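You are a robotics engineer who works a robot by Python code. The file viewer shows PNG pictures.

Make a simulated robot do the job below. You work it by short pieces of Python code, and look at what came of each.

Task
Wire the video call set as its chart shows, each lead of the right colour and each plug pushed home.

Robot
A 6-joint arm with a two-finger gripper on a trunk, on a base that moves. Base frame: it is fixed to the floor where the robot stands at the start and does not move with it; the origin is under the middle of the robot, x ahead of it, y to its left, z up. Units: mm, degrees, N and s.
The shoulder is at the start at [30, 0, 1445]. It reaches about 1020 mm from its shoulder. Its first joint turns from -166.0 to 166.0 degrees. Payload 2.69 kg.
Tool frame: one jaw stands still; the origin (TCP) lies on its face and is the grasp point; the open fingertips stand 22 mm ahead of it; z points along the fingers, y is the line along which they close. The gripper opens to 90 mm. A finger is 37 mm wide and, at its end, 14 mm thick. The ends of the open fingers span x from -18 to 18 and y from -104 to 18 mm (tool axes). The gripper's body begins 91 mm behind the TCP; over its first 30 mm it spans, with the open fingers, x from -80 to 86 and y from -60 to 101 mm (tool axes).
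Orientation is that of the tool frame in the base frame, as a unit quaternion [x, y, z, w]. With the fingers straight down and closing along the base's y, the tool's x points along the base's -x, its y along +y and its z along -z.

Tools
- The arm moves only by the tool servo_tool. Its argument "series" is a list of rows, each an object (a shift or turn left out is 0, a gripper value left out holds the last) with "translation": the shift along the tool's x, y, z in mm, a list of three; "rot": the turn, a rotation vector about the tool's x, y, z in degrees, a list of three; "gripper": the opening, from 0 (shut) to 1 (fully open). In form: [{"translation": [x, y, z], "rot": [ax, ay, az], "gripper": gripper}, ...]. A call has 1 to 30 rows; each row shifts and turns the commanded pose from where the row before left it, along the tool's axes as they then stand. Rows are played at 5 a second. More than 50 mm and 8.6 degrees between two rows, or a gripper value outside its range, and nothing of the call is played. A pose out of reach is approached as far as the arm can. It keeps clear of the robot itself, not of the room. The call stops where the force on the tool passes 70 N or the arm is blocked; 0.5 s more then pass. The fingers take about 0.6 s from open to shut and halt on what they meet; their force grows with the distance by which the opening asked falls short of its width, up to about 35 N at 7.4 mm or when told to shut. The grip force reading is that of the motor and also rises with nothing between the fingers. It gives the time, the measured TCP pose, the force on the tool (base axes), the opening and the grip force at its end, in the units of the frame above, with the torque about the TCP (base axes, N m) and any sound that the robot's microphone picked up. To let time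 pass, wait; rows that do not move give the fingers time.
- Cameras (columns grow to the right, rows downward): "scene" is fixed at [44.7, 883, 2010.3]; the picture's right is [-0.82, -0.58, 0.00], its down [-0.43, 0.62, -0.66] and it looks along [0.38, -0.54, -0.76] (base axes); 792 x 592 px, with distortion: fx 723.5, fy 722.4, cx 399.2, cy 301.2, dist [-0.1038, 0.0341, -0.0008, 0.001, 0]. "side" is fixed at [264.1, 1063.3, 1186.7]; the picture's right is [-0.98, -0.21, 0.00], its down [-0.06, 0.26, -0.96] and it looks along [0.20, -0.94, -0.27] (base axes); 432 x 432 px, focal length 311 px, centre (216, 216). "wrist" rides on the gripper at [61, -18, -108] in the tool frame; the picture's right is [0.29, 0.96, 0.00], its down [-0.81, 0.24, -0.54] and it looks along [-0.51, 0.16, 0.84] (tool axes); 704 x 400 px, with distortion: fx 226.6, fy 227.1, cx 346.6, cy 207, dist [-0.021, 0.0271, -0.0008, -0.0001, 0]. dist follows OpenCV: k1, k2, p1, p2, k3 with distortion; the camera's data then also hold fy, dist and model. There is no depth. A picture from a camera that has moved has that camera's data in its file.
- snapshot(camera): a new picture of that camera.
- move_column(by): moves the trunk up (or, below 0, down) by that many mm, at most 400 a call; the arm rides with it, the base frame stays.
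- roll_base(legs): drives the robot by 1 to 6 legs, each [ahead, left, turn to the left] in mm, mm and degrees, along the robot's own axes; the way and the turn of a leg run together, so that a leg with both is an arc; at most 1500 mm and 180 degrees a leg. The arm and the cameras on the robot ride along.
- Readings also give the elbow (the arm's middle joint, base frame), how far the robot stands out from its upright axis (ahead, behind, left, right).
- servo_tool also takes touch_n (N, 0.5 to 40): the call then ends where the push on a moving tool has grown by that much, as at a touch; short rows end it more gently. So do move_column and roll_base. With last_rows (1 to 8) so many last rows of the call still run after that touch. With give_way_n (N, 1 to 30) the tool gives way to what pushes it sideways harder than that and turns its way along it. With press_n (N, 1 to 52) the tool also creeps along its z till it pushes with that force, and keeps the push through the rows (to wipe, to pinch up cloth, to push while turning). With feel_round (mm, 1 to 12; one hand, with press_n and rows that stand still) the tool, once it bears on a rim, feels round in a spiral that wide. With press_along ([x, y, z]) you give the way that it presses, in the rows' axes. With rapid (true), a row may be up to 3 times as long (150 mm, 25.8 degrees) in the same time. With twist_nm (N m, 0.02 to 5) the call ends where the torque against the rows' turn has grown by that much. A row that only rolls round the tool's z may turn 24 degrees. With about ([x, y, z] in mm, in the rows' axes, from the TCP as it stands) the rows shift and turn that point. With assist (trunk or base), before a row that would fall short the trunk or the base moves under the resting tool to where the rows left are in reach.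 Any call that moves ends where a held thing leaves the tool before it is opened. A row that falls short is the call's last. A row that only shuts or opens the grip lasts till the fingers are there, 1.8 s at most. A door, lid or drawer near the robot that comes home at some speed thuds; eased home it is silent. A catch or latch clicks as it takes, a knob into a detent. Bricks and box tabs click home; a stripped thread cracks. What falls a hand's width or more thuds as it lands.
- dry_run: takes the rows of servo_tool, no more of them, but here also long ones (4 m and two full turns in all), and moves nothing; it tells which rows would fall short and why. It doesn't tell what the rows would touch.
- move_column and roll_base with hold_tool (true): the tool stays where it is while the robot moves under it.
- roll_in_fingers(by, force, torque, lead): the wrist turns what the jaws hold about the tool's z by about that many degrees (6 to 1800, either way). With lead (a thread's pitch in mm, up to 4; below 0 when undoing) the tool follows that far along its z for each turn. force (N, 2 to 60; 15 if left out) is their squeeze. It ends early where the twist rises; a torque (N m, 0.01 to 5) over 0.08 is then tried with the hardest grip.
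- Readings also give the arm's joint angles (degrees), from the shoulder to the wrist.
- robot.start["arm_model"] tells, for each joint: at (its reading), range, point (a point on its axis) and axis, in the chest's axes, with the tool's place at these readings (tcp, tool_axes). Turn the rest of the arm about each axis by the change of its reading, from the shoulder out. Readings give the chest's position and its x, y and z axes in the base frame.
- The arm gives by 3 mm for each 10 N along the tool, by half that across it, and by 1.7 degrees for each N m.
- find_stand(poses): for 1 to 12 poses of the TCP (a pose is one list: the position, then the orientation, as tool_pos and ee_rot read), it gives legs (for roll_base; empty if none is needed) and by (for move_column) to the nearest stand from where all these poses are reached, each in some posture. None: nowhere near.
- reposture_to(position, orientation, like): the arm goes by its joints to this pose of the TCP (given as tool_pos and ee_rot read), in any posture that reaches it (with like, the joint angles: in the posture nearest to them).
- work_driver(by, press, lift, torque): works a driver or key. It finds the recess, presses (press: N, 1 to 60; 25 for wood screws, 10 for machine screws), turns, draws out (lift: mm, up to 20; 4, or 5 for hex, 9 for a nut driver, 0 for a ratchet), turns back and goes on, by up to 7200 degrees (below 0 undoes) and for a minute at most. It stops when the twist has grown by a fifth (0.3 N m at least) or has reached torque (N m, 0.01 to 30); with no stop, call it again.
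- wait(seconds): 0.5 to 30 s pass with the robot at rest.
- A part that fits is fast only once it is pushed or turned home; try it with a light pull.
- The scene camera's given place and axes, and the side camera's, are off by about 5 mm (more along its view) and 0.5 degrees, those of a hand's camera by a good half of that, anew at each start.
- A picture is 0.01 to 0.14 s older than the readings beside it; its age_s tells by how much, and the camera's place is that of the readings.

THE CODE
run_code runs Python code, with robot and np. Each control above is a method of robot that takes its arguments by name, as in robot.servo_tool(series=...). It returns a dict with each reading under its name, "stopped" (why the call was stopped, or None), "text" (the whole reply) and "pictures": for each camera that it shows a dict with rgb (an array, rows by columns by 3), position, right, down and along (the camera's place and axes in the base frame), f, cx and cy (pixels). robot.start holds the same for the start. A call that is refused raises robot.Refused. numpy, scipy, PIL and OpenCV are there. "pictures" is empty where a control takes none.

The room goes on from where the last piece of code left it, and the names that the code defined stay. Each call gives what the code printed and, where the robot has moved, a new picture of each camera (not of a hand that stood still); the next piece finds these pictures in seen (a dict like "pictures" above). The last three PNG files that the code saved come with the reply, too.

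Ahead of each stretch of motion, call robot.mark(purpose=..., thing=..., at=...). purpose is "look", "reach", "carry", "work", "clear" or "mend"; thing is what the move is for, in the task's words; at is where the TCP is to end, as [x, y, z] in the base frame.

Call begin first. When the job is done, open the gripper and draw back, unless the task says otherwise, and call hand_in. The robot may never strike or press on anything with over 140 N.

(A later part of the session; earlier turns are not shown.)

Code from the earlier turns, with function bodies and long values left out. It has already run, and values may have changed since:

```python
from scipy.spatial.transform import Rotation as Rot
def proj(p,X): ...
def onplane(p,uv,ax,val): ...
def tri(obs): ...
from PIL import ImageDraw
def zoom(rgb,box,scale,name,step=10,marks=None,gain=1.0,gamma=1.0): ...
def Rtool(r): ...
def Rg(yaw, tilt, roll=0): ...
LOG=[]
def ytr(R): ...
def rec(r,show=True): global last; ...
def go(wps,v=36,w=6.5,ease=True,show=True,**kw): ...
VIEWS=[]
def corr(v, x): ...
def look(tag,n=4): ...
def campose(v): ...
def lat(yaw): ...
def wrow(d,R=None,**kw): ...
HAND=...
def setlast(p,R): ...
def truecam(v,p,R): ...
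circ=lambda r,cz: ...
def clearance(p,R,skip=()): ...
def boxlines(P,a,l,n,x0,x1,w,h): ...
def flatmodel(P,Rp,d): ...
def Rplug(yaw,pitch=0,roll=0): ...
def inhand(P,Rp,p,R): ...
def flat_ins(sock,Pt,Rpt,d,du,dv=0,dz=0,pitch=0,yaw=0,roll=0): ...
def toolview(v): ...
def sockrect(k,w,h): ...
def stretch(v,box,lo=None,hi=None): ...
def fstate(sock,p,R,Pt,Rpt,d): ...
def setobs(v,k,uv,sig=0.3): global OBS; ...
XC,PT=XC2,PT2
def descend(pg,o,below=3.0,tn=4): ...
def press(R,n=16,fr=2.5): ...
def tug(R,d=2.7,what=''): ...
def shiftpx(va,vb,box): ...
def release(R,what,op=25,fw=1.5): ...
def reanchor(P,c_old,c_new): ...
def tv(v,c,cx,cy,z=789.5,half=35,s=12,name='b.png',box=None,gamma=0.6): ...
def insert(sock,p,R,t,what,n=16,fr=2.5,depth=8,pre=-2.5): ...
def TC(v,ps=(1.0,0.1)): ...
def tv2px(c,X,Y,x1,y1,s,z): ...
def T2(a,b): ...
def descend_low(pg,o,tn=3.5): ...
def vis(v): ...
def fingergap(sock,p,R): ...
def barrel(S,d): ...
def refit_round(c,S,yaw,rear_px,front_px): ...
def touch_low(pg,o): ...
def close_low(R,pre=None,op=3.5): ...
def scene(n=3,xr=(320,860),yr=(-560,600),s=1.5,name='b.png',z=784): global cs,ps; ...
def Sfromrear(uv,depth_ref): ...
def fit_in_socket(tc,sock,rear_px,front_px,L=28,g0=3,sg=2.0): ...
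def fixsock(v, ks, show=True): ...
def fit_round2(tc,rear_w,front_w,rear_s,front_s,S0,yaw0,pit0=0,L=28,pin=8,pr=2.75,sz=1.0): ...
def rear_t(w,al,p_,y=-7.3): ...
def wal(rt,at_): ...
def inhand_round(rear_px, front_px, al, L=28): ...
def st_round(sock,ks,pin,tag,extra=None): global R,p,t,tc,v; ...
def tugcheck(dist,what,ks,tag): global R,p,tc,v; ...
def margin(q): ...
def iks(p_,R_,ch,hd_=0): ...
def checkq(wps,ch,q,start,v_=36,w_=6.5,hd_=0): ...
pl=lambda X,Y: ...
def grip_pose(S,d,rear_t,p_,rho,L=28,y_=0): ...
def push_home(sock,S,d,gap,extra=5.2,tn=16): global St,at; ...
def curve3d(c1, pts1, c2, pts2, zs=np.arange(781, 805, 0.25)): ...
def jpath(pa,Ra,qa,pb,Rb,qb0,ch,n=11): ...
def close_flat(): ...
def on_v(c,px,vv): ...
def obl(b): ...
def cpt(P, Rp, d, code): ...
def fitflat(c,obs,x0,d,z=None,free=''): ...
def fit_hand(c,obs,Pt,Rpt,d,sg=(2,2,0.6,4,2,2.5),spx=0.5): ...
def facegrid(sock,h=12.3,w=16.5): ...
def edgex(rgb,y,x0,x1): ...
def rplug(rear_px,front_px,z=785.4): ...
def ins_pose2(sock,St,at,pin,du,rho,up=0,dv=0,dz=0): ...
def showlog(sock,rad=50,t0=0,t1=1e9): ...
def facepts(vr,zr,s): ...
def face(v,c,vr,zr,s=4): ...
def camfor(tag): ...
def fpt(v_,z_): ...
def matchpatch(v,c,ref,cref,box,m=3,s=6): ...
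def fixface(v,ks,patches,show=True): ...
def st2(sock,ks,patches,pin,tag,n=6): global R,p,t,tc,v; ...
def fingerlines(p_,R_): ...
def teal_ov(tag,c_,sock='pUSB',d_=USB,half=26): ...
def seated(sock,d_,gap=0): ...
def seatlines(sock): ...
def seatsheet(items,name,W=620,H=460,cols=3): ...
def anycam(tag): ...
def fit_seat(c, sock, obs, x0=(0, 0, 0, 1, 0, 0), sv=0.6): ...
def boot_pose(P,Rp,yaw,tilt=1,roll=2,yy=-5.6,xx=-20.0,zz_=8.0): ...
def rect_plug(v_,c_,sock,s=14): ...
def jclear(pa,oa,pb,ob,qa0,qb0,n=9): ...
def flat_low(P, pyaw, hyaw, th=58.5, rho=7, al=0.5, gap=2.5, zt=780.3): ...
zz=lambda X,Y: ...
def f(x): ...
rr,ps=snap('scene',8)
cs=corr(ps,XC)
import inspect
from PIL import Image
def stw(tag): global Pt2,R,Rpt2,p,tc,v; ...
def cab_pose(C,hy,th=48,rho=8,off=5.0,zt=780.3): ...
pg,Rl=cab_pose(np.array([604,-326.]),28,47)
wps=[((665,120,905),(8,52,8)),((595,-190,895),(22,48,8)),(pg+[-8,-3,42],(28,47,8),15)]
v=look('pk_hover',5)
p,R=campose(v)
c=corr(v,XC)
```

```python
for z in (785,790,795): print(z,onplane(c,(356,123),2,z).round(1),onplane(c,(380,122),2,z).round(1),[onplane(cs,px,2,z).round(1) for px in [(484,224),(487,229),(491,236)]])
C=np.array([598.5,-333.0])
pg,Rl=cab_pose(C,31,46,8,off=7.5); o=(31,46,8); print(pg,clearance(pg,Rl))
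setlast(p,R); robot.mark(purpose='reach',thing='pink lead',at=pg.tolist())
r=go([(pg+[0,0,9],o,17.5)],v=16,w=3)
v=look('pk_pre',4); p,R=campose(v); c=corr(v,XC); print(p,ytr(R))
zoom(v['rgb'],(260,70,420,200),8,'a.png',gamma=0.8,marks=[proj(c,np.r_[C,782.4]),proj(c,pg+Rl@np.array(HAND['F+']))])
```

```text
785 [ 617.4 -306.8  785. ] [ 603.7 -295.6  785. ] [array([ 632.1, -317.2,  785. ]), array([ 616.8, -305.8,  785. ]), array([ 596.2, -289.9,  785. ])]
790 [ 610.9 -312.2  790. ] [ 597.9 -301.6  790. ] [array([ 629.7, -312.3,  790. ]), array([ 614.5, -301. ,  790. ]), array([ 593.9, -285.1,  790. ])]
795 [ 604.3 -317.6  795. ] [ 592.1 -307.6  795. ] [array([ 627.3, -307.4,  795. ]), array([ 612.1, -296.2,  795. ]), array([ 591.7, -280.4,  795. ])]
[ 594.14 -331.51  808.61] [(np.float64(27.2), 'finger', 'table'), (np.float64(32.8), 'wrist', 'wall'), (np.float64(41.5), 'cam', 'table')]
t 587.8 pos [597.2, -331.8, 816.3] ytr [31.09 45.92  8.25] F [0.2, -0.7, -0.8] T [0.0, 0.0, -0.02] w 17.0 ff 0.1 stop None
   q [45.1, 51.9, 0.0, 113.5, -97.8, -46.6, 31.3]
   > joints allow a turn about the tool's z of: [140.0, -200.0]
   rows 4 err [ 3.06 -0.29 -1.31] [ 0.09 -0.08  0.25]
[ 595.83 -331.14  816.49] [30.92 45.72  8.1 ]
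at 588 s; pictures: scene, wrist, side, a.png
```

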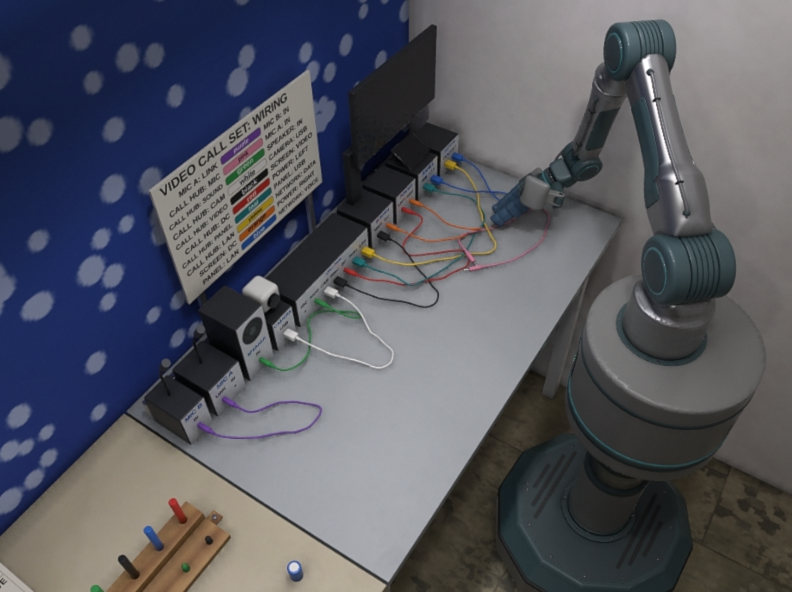

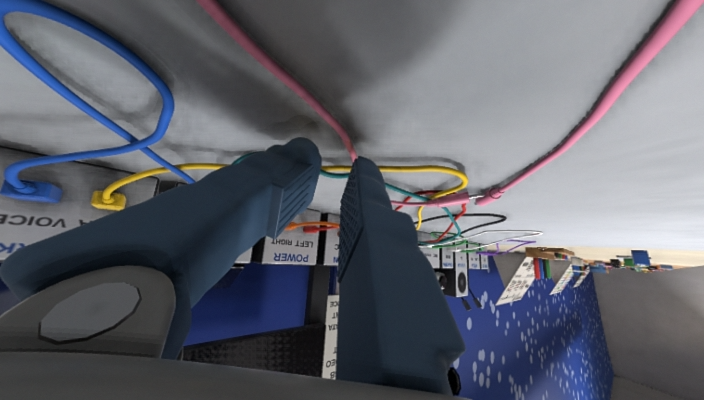

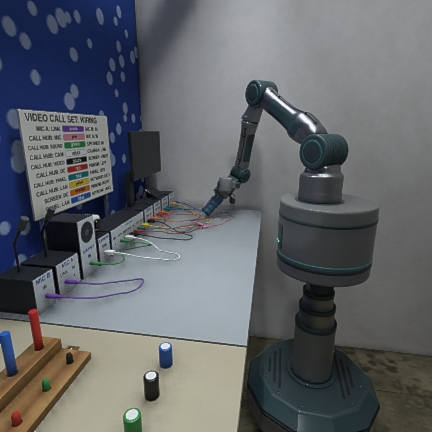

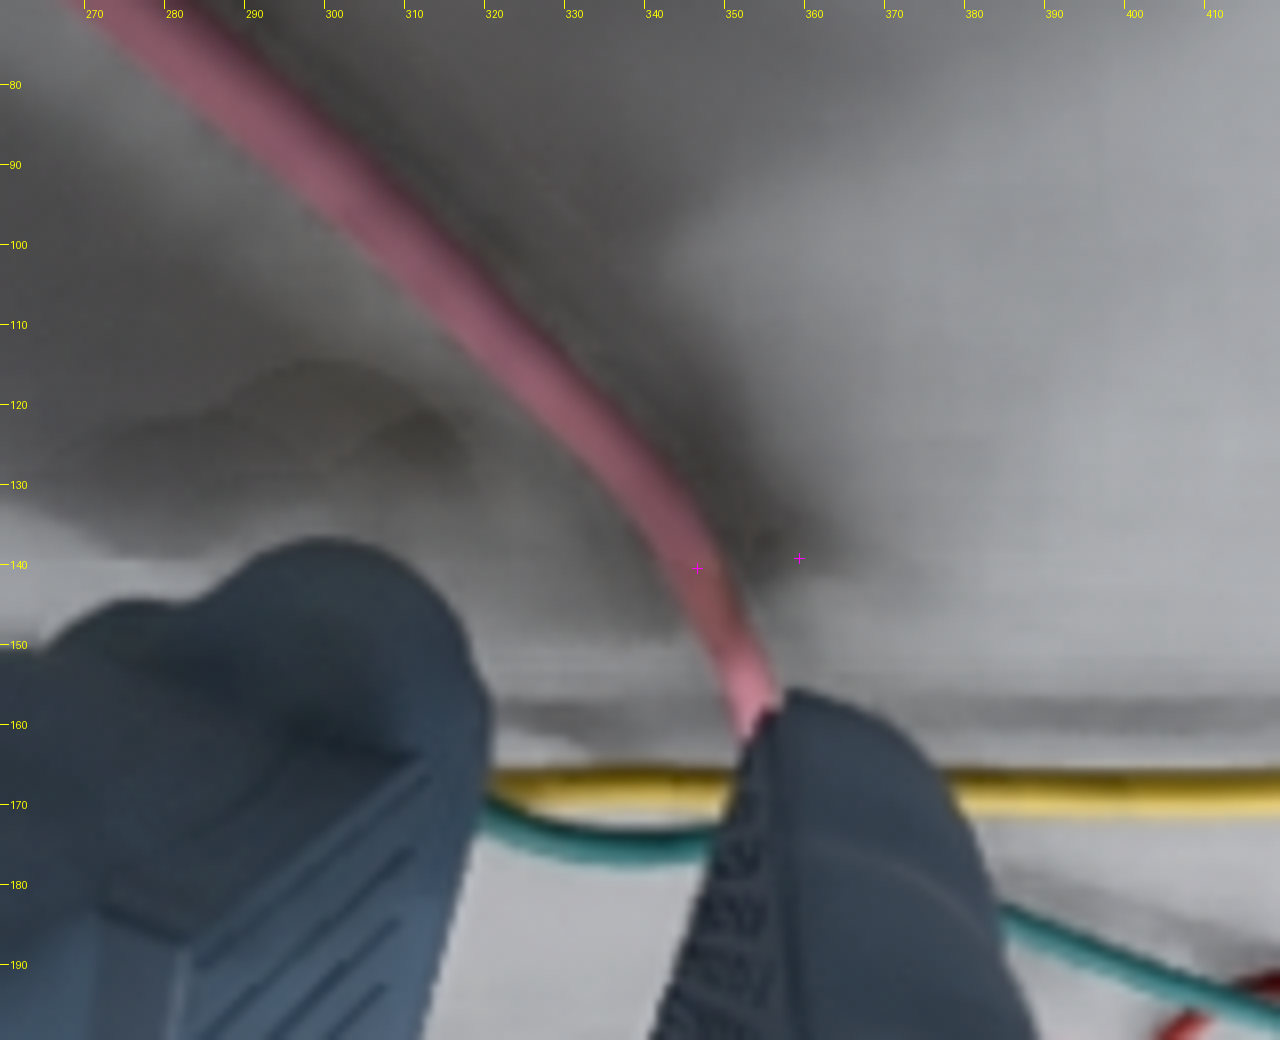

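```python
setlast(p,R)
r=touch_low(pg+[-0.8,0,0],o)
v=look('pk_low',4); p,R=campose(v); print(p,ytr(R),p+R@np.array(HAND['F+']))
zoom(v['rgb'],(280,110,400,200),10,'a.png',gamma=0.8)
```

```text
t 590.4 pos [595.5, -331.7, 805.1] ytr [31.22 46.2   7.86] F [-0.7, 0.9, 2.3] T [0.01, 0.0, 0.0] w 17.0 ff 0.1 stop stopped in row 9: the force on the tool changed by as much as was asked; the commanded pose now lies on the row's line, as far along as the tool got
   q [45.5, 53.5, 0.0, 113.0, -96.9, -46.9, 29.4]
   > joints allow a turn about the tool's z of: [140.0, -200.0]
   > stopped in row 9: the force on the tool changed by as much as was asked; the commanded pose now lies on the row's line, as far along as the tool got
[ 592.32 -332.36  806.38] [31.05 46.12  8.03] [ 592.85 -327.38  778.08]
at 590 s; pictures: scene, wrist, side, a.png
```

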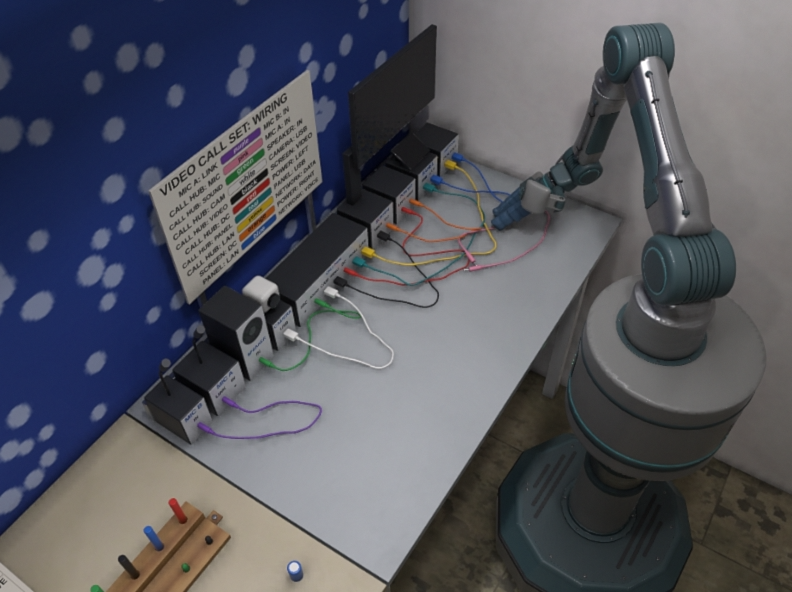

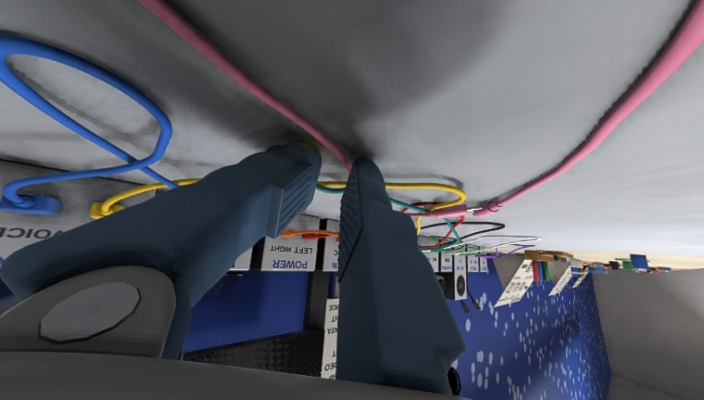

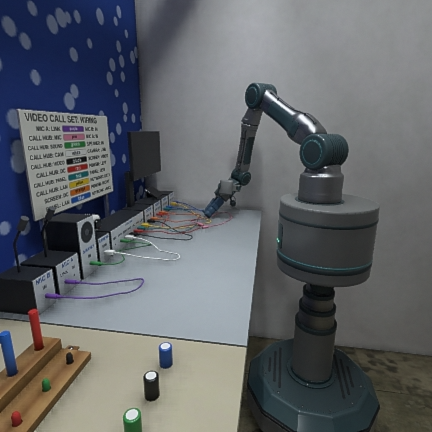

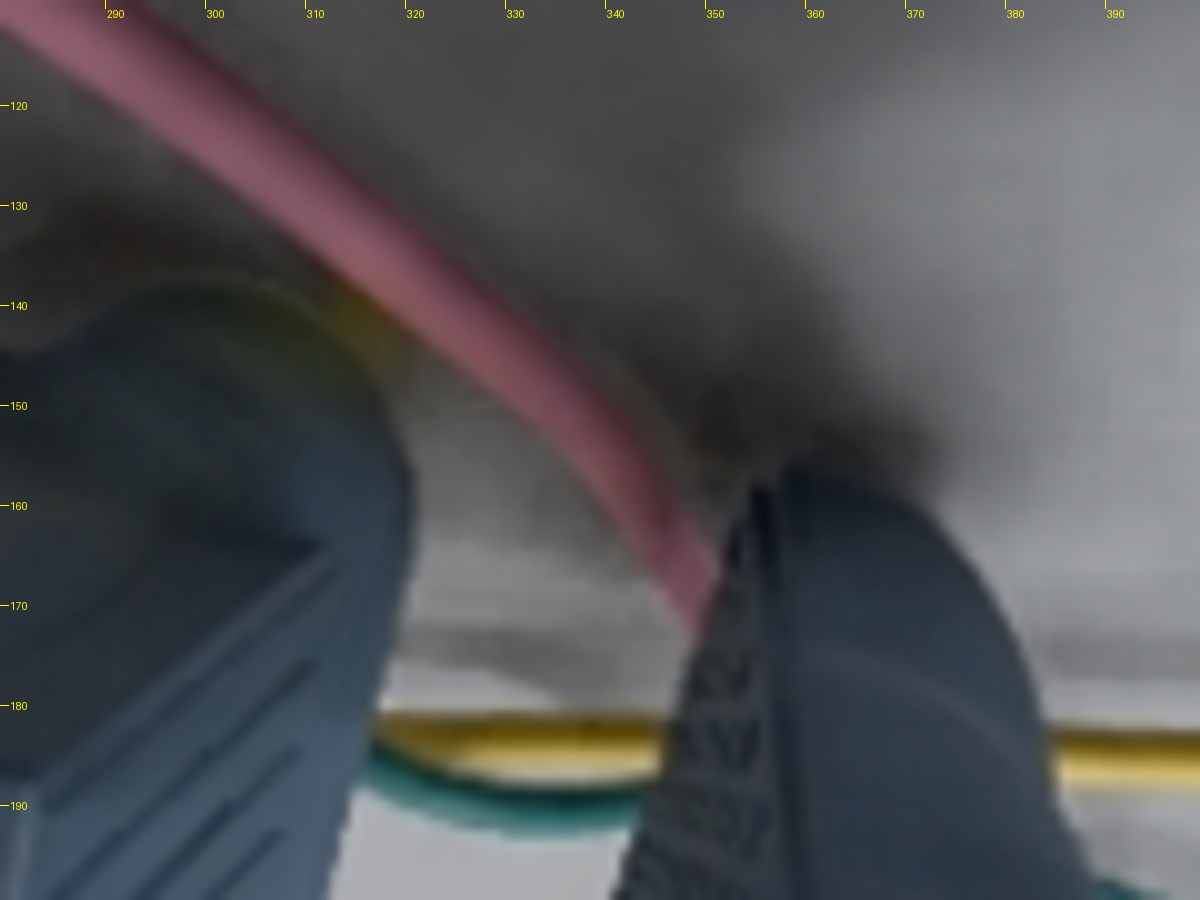

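```python
rows=[wrow([0,0,-1.6],R,gripper=11/90),wrow([0,0,-1.4],R),{},{'gripper':0},{},{}]
r=rec(robot.servo_tool(series=rows))
v=look('pk_shut',4); p,R=campose(v); print(p,ytr(R),p+R@np.array(HAND['F+']))
zoom(v['rgb'],(280,110,400,200),10,'a.png',gamma=0.7)
```

```text
t 591.8 pos [595.3, -331.7, 805.1] ytr [31.28 46.48  7.89] F [-1.1, 1.8, 8.3] T [0.08, -0.01, 0.04] w 0.1 ff 26.8 stop None
   q [45.6, 53.6, 0.0, 112.9, -96.6, -47.1, 28.9]
   > mean force: [-0.99, 1.12, 7.88]
   > joints allow a turn about the tool's z of: [140.0, -200.0]
[ 592.32 -332.73  805.82] [31.12 46.37  7.8 ] [ 593.02 -327.77  777.52]
at 592 s; pictures: scene, wrist, side, a.png
```

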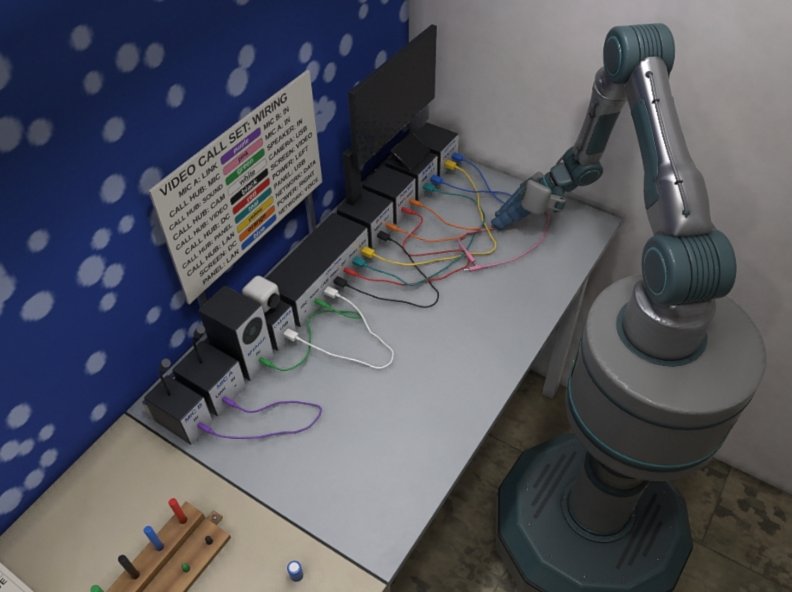

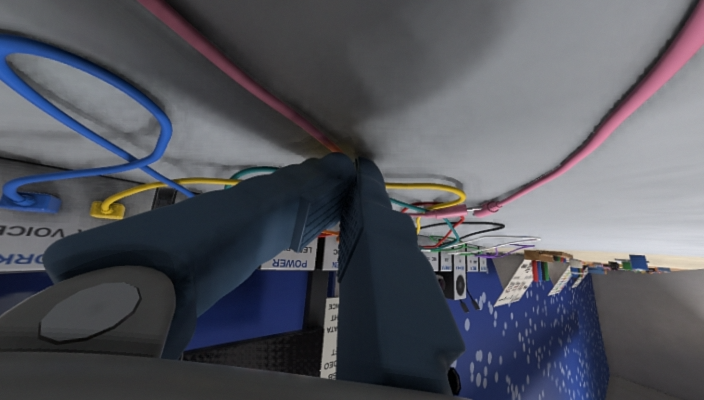

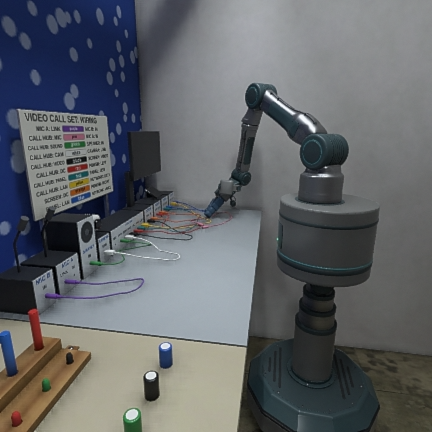

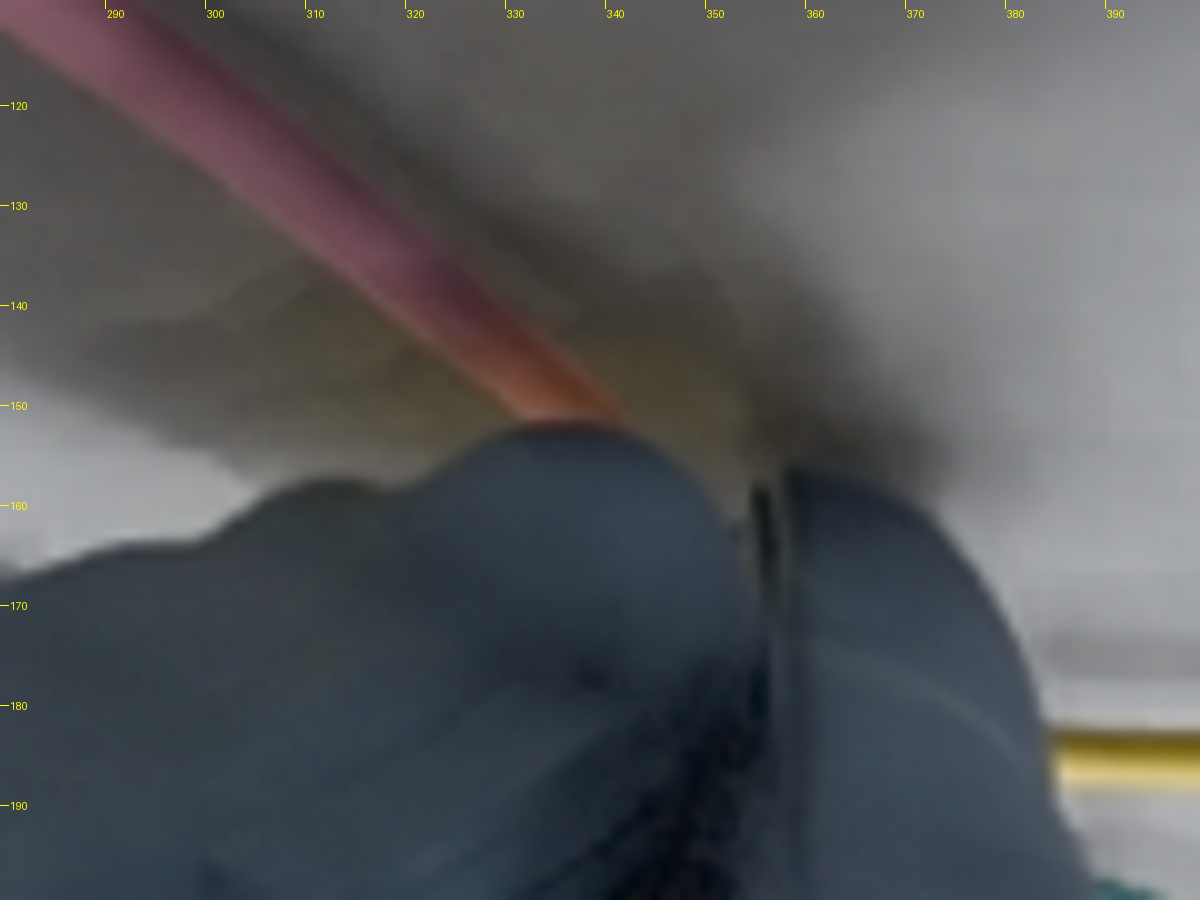

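```python
for x in VIEWS:
    if 'width' in x and x['width'] is not None and x['width']<3.5 and 'tool_pos' in x:
        print(x['tag'],np.round(x['tool_pos'],1),ytr(Rot.from_quat(x['ee_rot']).as_matrix()).round(1),x['width'])
for i,r_ in enumerate(LOG):
    if r_.get('width',99)<3: print(i,round(r_['clock'],1),np.round(r_['tool_pos'],1),ytr(Rtool(r_)).round(1),r_['width'],r_['finger_force'],r_['wrist_force'])
```

```text
grip_p2 [699.7 268.1 801.4] [ 9.3  0.  11.3] 0.0
lift_p2 [701.2 269.  814.8] [ 9.1 -0.  11.2] 0.0
grip2_p2 [702.3 258.7 799.6] [ 8.9 -0.1 31.9] 0.3
lift2_p2 [702.4 260.  804.4] [ 9.1 -0.  31.9] 0.3
w_black1j [735.1 -16.2 802.7] [-13.4   4.7  11.9] 0.2
w_P1g [722.5 186.1 823. ] [-22.7  54.2  13.1] 0.0
w_P1h [722.5 186.1 823. ] [-22.7  54.2  13.1] 0.0
w_Tb3 [608.7 219.4 805.5] [64.8 48.4  7.8] 0.1
w_Tb4 [594.1 199.4 823.3] [64.7 48.1  7.8] 0.1
w_Tc4 [599.5 242.8 806.7] [56.4 47.9  8.2] 0.3
w_Tc5 [547.3 164.7 821.9] [56.9 41.   7.9] 0.3
b2d [ 455.6 -150.3  803.4] [114.2   3.7   0.8] 0.0
bm3 [ 768.7 -361.2  823.9] [3.8 0.9 2.2] 0.0
pk_shut [ 595.3 -331.7  805.1] [31.3 46.5  7.9] 0.1
5 15.9 [699.7 268.1 801.4] [ 9.3  0.  11.3] 0.0 24.9 [-0.8, 1.0, 1.6]
6 16.8 [701.2 269.  814.8] [ 9.1 -0.  11.2] 0.0 24.2 [0.4, -0.2, -0.1]
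9 21.3 [702.3 258.7 799.6] [ 8.9 -0.1 31.9] 0.3 29.2 [-0.5, 1.0, 1.3]
10 22.5 [702.4 260.  804.4] [ 9.1 -0.  31.9] 0.3 26.6 [0.4, -0.1, -0.2]
55 105.0 [735.3 -16.3 802.5] [-13.3   4.8  12. ] 0.2 27.1 [0.0, 0.1, -0.7]
78 143.2 [722.9 185.6 821.4] [-22.8  54.2  13.2] 0.0 23.4 [-0.1, 0.0, 0.2]
143 281.0 [608.7 219.4 805.5] [64.8 48.4  7.8] 0.1 28.0 [0.2, 3.0, 3.8]
144 282.4 [594.1 199.4 823.3] [64.7 48.1  7.8] 0.1 27.2 [0.2, 0.6, -0.3]
145 288.0 [520.3 111.1 826.7] [62.4 38.2  8. ] 0.1 27.3 [0.5, -0.1, -0.7]
149 294.2 [599.5 242.8 806.7] [56.4 47.9  8.2] 0.3 35.3 [-3.6, 1.2, 6.4]
150 296.8 [547.3 164.7 821.9] [56.9 41.   7.9] 0.3 35.0 [0.7, 1.3, 0.2]
151 300.2 [511.4 109.1 819.1] [57.1 37.8  8.1] 0.3 34.7 [0.2, -0.1, 0.2]
192 396.3 [ 456.7 -150.2  802.6] [114.    3.7   0.7] 0.0 27.0 [-0.1, 4.0, 8.9]
257 520.0 [ 769.1 -362.3  822.9] [3.7 0.9 2. ] 0.0 28.8 [-0.3, 1.5, 1.0]
291 591.8 [ 595.3 -331.7  805.1] [31.3 46.5  7.9] 0.1 26.8 [-1.1, 1.8, 8.3]
at 592 s; pictures: none, as the robot has not moved
```

```python
VW={x['tag']:x for x in VIEWS}
tags=[t for t in VW if t.startswith('w_Tb') or t.startswith('w_Tc')]+['pk_low','pk_shut']; print(tags)
for r_ in LOG[139:152]: print(round(r_['clock'],1),np.round(r_['tool_pos'],1),ytr(Rtool(r_)).round(1),r_['width'],r_['finger_force'],r_['wrist_force'])
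sel=[t for t in tags if t in ('w_Tb2','w_Tb3','w_Tb4','w_Tc2','w_Tc3','w_Tc4','w_Tc5','pk_low','pk_shut')]
S=Image.new('RGB',(3*480,3*360))
for i,t in enumerate(sel):
    a=(255*(VW[t]['rgb'][110:200,285:405]/255.)**0.7).astype(np.uint8); im=Image.fromarray(a).resize((480,360),Image.BICUBIC); ImageDraw.Draw(im).text((4,4),t,fill=(255,255,0)); S.paste(im,((i%3)*480,(i//3)*360))
S.save('a.png')
```

```text
['w_Tb1', 'w_Tb2', 'w_Tb3', 'w_Tb4', 'w_Tc1', 'w_Tc2', 'w_Tc3', 'w_Tc4', 'w_Tc5', 'pk_low', 'pk_shut']
272.9 [757.4 327.5 824. ] [ 6.3 54.6  8.3] 7.7 35.3 [2.5, 3.4, -1.8]
274.2 [758.4 327.6 824.5] [ 6.2 54.4  8.2] 15.5 0.0 [-1.4, 1.2, -1.3]
277.2 [608.  215.1 825.8] [65.2 48.   7.8] 12.7 0.1 [0.1, 0.1, 0.2]
279.9 [608.1 219.9 805.8] [65.1 48.   7.9] 12.7 0.1 [-0.7, 0.6, 1.7]
281.0 [608.7 219.4 805.5] [64.8 48.4  7.8] 0.1 28.0 [0.2, 3.0, 3.8]
282.4 [594.1 199.4 823.3] [64.7 48.1  7.8] 0.1 27.2 [0.2, 0.6, -0.3]
288.0 [520.3 111.1 826.7] [62.4 38.2  8. ] 0.1 27.3 [0.5, -0.1, -0.7]
288.8 [520.3 110.7 826.6] [62.5 38.   8.2] 30.2 0.0 [-0.8, -0.8, -0.6]
290.8 [602.6 244.  828.8] [55.6 48.   8. ] 11.8 0.0 [-0.3, -0.5, 0.1]
293.1 [599.3 242.9 806.7] [55.8 48.1  8.1] 11.8 0.0 [-0.7, -0.3, 3.0]
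294.2 [599.5 242.8 806.7] [56.4 47.9  8.2] 0.3 35.3 [-3.6, 1.2, 6.4]
296.8 [547.3 164.7 821.9] [56.9 41.   7.9] 0.3 35.0 [0.7, 1.3, 0.2]
300.2 [511.4 109.1 819.1] [57.1 37.8  8.1] 0.3 34.7 [0.2, -0.1, 0.2]
at 592 s; pictures: a.png
```

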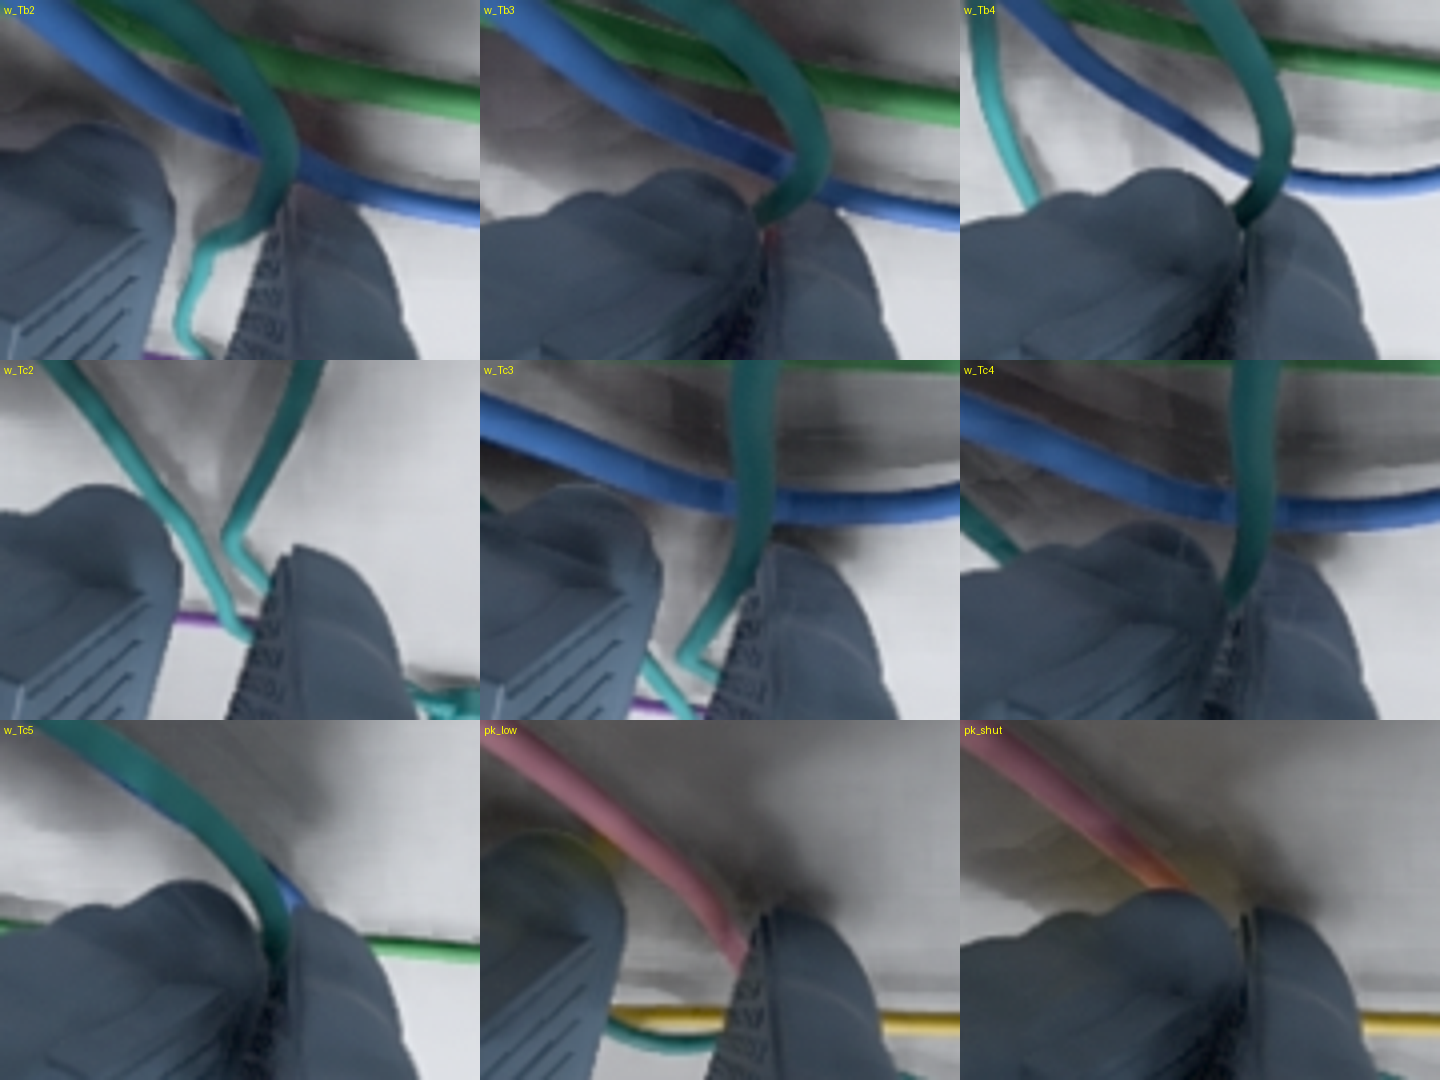

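```python
setlast(p,R); robot.mark(purpose='work',thing='draw the pink lead out',at=(p+[-4,-6,14]).tolist())
r=rec(robot.servo_tool(series=[wrow([0,0,5],R),wrow([-2,-3,6],R),wrow([-2,-3,6],R)]))
v=look('pk_lift',4); p,R=campose(v); print(p,ytr(R))
zoom(v['rgb'],(260,80,420,200),8,'a.png',gamma=0.7)
```

```text
t 592.9 pos [589.9, -338.3, 820.8] ytr [31.11 46.34  7.59] F [-0.4, 0.3, -0.2] T [-0.04, -0.03, -0.04] w 0.1 ff 26.8 stop None
   q [46.5, 51.7, 0.0, 113.6, -98.5, -47.2, 30.3]
   > joints allow a turn about the tool's z of: [140.0, -200.0]
[ 588.04 -339.49  818.21] [31.11 46.34  7.68]
at 593 s; pictures: scene, wrist, side, a.png
```

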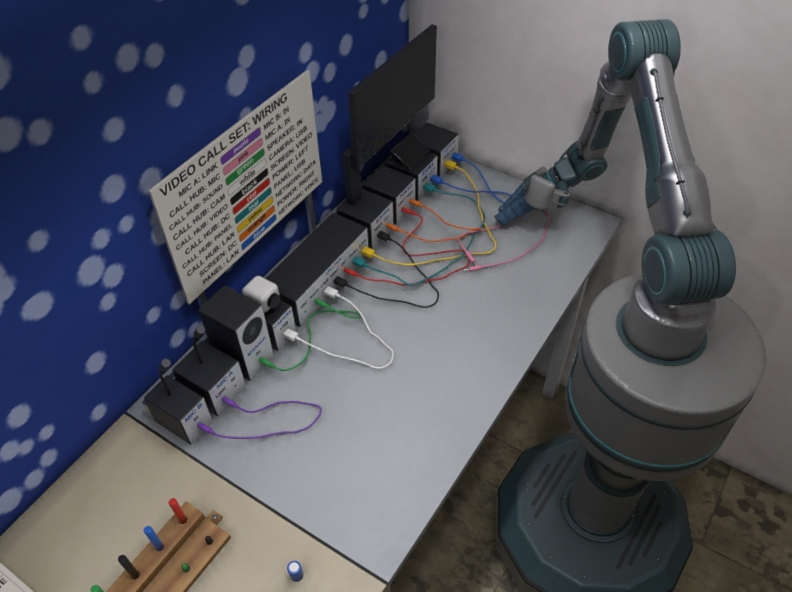

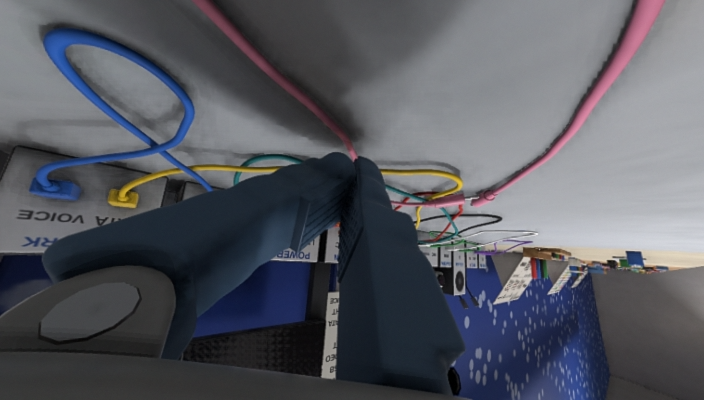

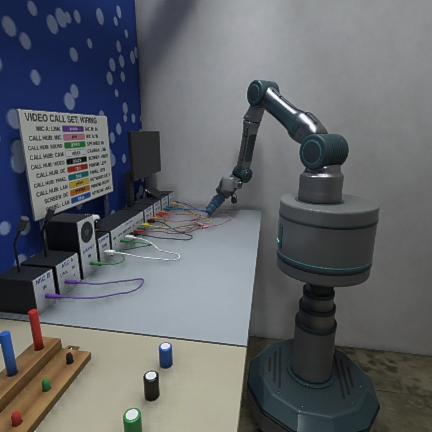

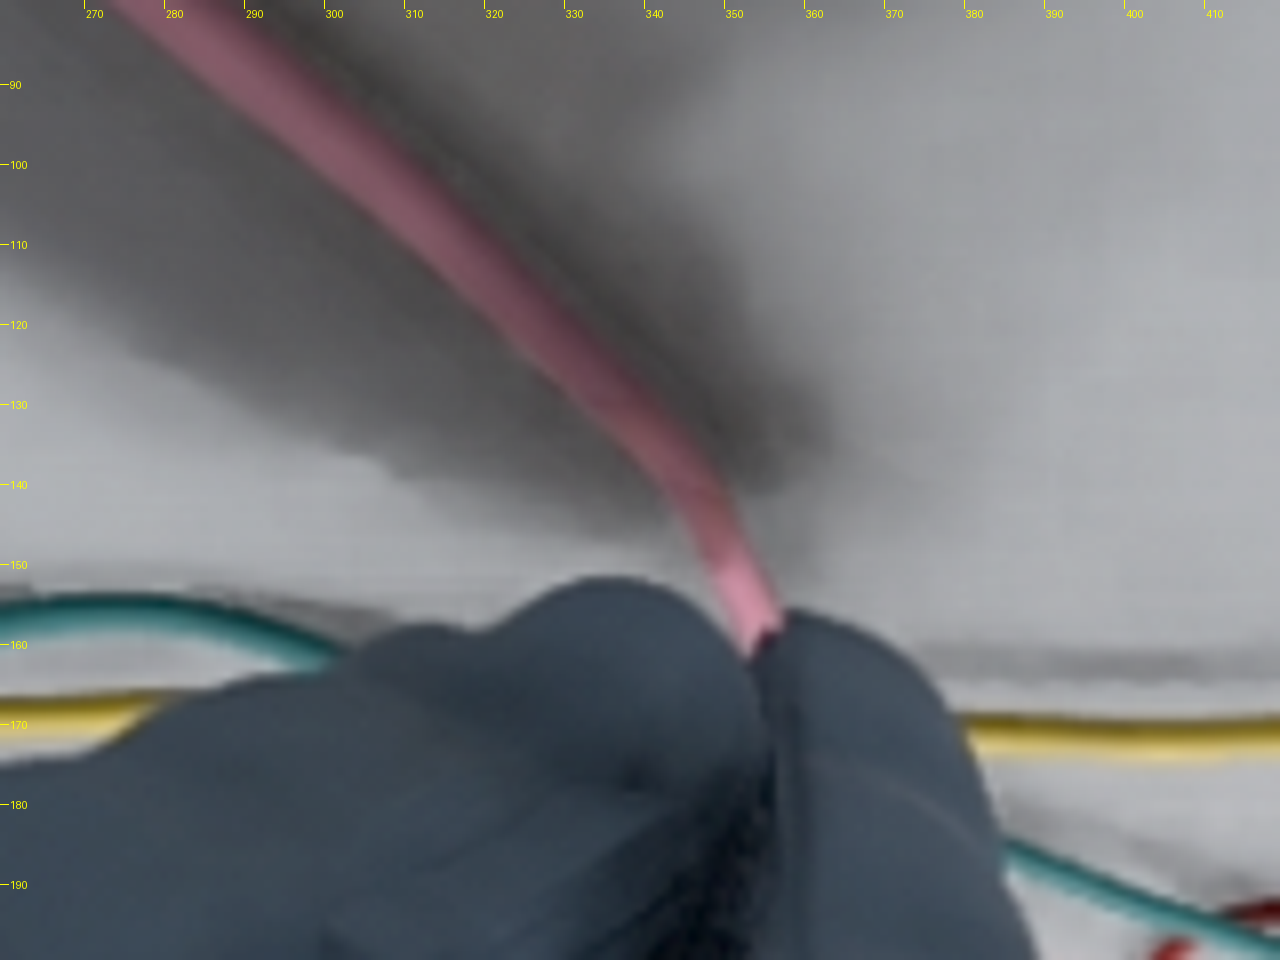

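```python
c=corr(v,XC)
for px in [(278,80),(303,101),(327,121),(343,135),(349,146),(353,155)]: print(px,onplane(c,px,2,782.2).round(1))
KF=np.array([17.3,3.5,20.7])
def tip_pose(C,o,z=784.1): return np.r_[C[:2],z]-Rg(*o)@KF
for C,o in [((601,-329),(45,46,-4)),((601,-329),(40,46,-4)),((563,-392),(22,44,-4)),((563,-392),(28,40,-4)),((520,-425),(12,40,-4)),((420,-440),(5,40,-4))]:
    pg_=tip_pose(np.array(C,float),o); print(C,o,pg_.round(),clearance(pg_,Rg(*o)))
```

```text
(278, 80) [ 578.6 -390.5  782.2]
(303, 101) [ 582.2 -376.6  782.2]
(327, 121) [ 586.6 -359.5  782.2]
(343, 135) [ 590.8 -344.7  782.2]
(349, 146) [ 598.2 -333.1  782.2]
(353, 155) [ 605.8 -322.2  782.2]
(601, -329) (45, 46, -4) [ 600. -332.  811.] [(np.float64(25.5), 'wrist', 'wall'), (np.float64(37.1), 'finger', 'table'), (np.float64(49.0), 'cam', 'table')]
(601, -329) (40, 46, -4) [ 600. -332.  811.] [(np.float64(37.1), 'finger', 'table'), (np.float64(37.6), 'wrist', 'wall'), (np.float64(49.0), 'cam', 'table')]
(563, -392) (22, 44, -4) [ 562. -394.  811.] [(np.float64(32.8), 'wrist', 'wall'), (np.float64(38.4), 'finger', 'table'), (np.float64(52.6), 'body', 'wall')]
(563, -392) (28, 40, -4) [ 564. -393.  811.] [(np.float64(20.8), 'wrist', 'wall'), (np.float64(40.8), 'finger', 'table'), (np.float64(46.1), 'body', 'wall')]
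(520, -425) (12, 40, -4) [ 520. -427.  811.] [(np.float64(38.5), 'wrist', 'wall'), (np.float64(40.8), 'finger', 'table'), (np.float64(44.0), 'body', 'wall')]
(420, -440) (5, 40, -4) [ 420. -442.  811.] [(np.float64(40.8), 'finger', 'table'), (np.float64(41.7), 'finger', 'wall'), (np.float64(46.8), 'body', 'wall')]
at 593 s; pictures: none, as the robot has not moved
```

```python
C=np.array([602,-327.6]); o=(33,46,-4); pg=tip_pose(C,o)
setlast(p,R); robot.mark(purpose='mend',thing='pink lead: fingertip on it after the missed pinch',at=pg.tolist())
r=go([(pg+[0,0,5],o)],v=10,w=4)
v=look('pk_s0',4); p,R=campose(v); c=corr(v,XC); print(p,ytr(R),p+R@KF)
zoom(v['rgb'],(300,110,400,190),12,'a.png',gamma=0.7,marks=[proj(c,np.r_[C,782.2]),proj(c,p+R@KF),proj(c,np.r_[(p+R@KF)[:2],782.2])])
```

```text
t 594.2 pos [601.3, -329.0, 817.7] ytr [32.89 45.96 -3.82] F [0.8, -0.4, 0.0] T [0.03, -0.01, 0.02] w 0.1 ff 26.9 stop None
   q [43.6, 50.4, 0.0, 118.1, -83.9, -43.8, 10.3]
   > joints allow a turn about the tool's z of: [160.0, -180.0]
   rows 5 err [0.83 1.52 1.6 ] [-0.11 -0.04  0.18]
[ 600.95 -328.1   817.45] [32.78 45.97 -3.76] [ 602.41 -325.09  790.45]
at 594 s; pictures: scene, wrist, side, a.png
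```

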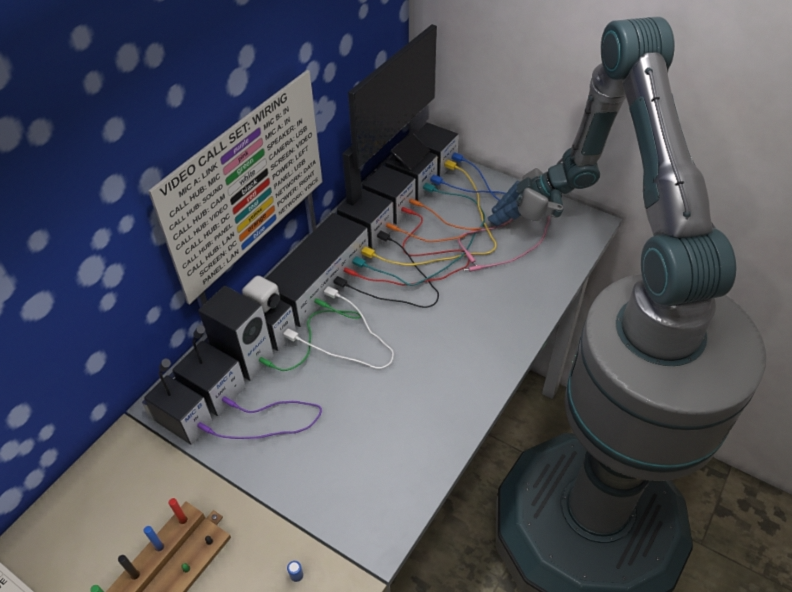

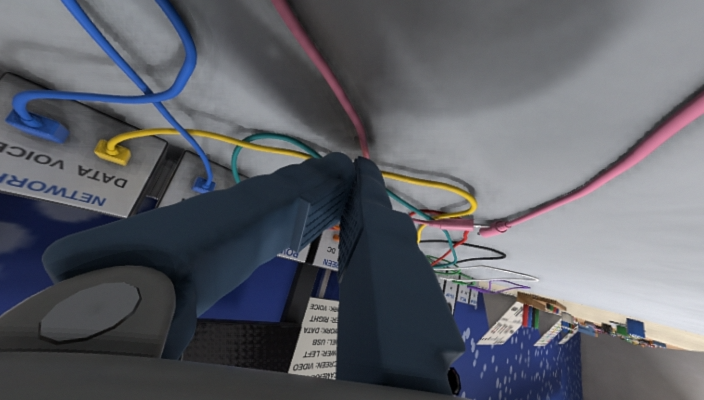

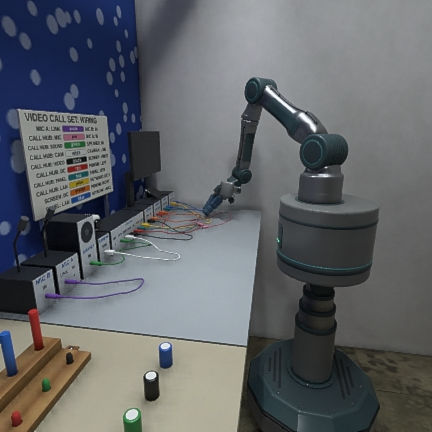

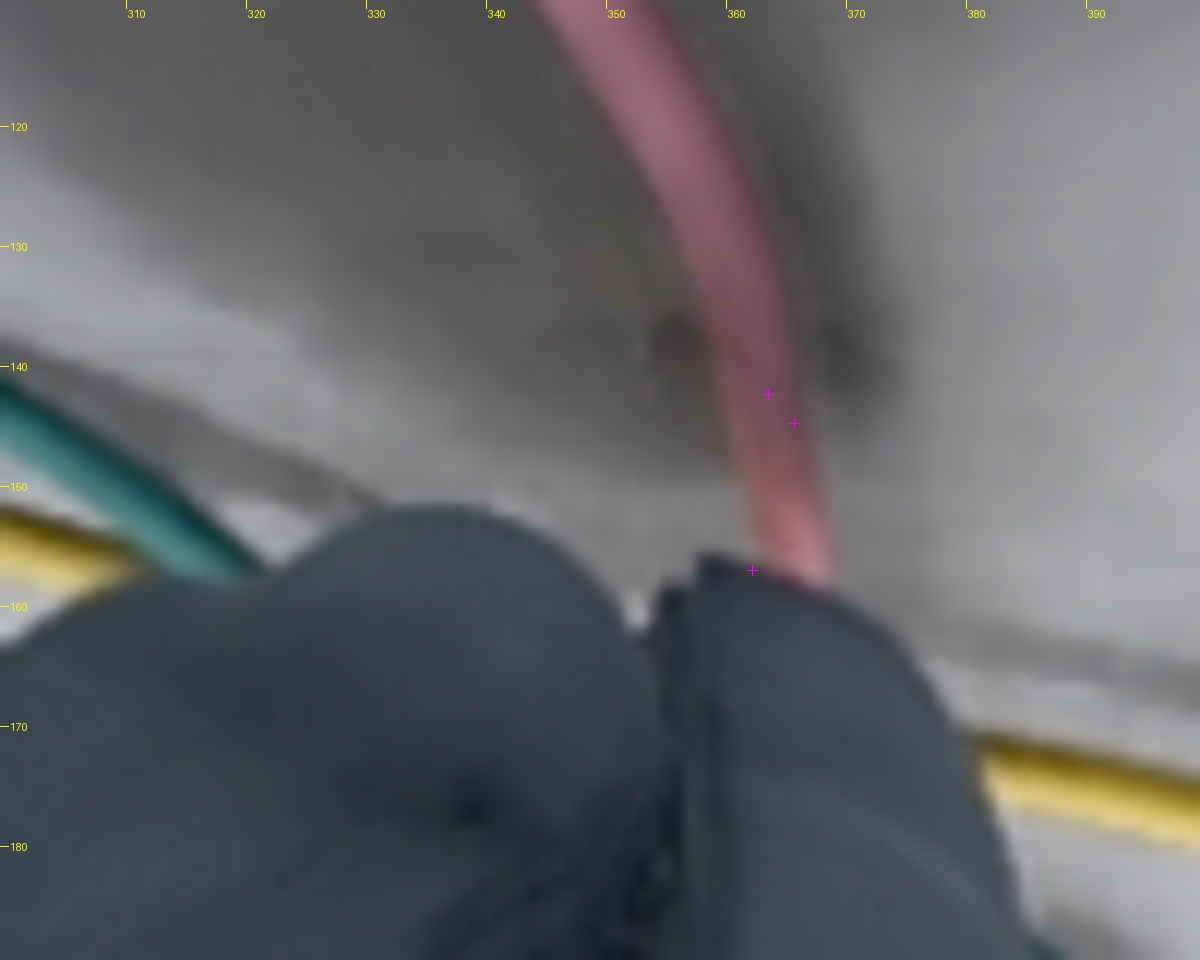

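```python
rows=[wrow(-1.7*lat(33)+[0,0,-2.5],R)]+[wrow([0,0,-1.2],R)]*7
r=rec(robot.servo_tool(series=rows,touch_n=3))
v=look('pk_s1',4); p,R=campose(v); c=corr(v,XC); print(p,ytr(R),p+R@KF)
zoom(v['rgb'],(300,110,400,190),12,'a.png',gamma=0.7,marks=[proj(c,p+R@KF)])
```

```text
t 596.2 pos [601.2, -329.5, 810.2] ytr [32.93 45.99 -3.72] F [-1.8, 0.6, 2.7] T [0.03, 0.0, 0.03] w 0.1 ff 26.5 stop stopped in row 8: the force on the tool changed by as much as was asked; the commanded pose now lies on the row's line, as far along as the tool got
   q [43.7, 51.7, 0.0, 117.3, -83.6, -43.9, 9.8]
   > joints allow a turn about the tool's z of: [160.0, -180.0]
   > stopped in row 8: the force on the tool changed by as much as was asked; the commanded pose now lies on the row's line, as far along as the tool got
[ 601.28 -330.17  809.52] [32.81 45.91 -3.75] [ 602.72 -327.17  782.52]
at 596 s; pictures: scene, wrist, side, a.png
```

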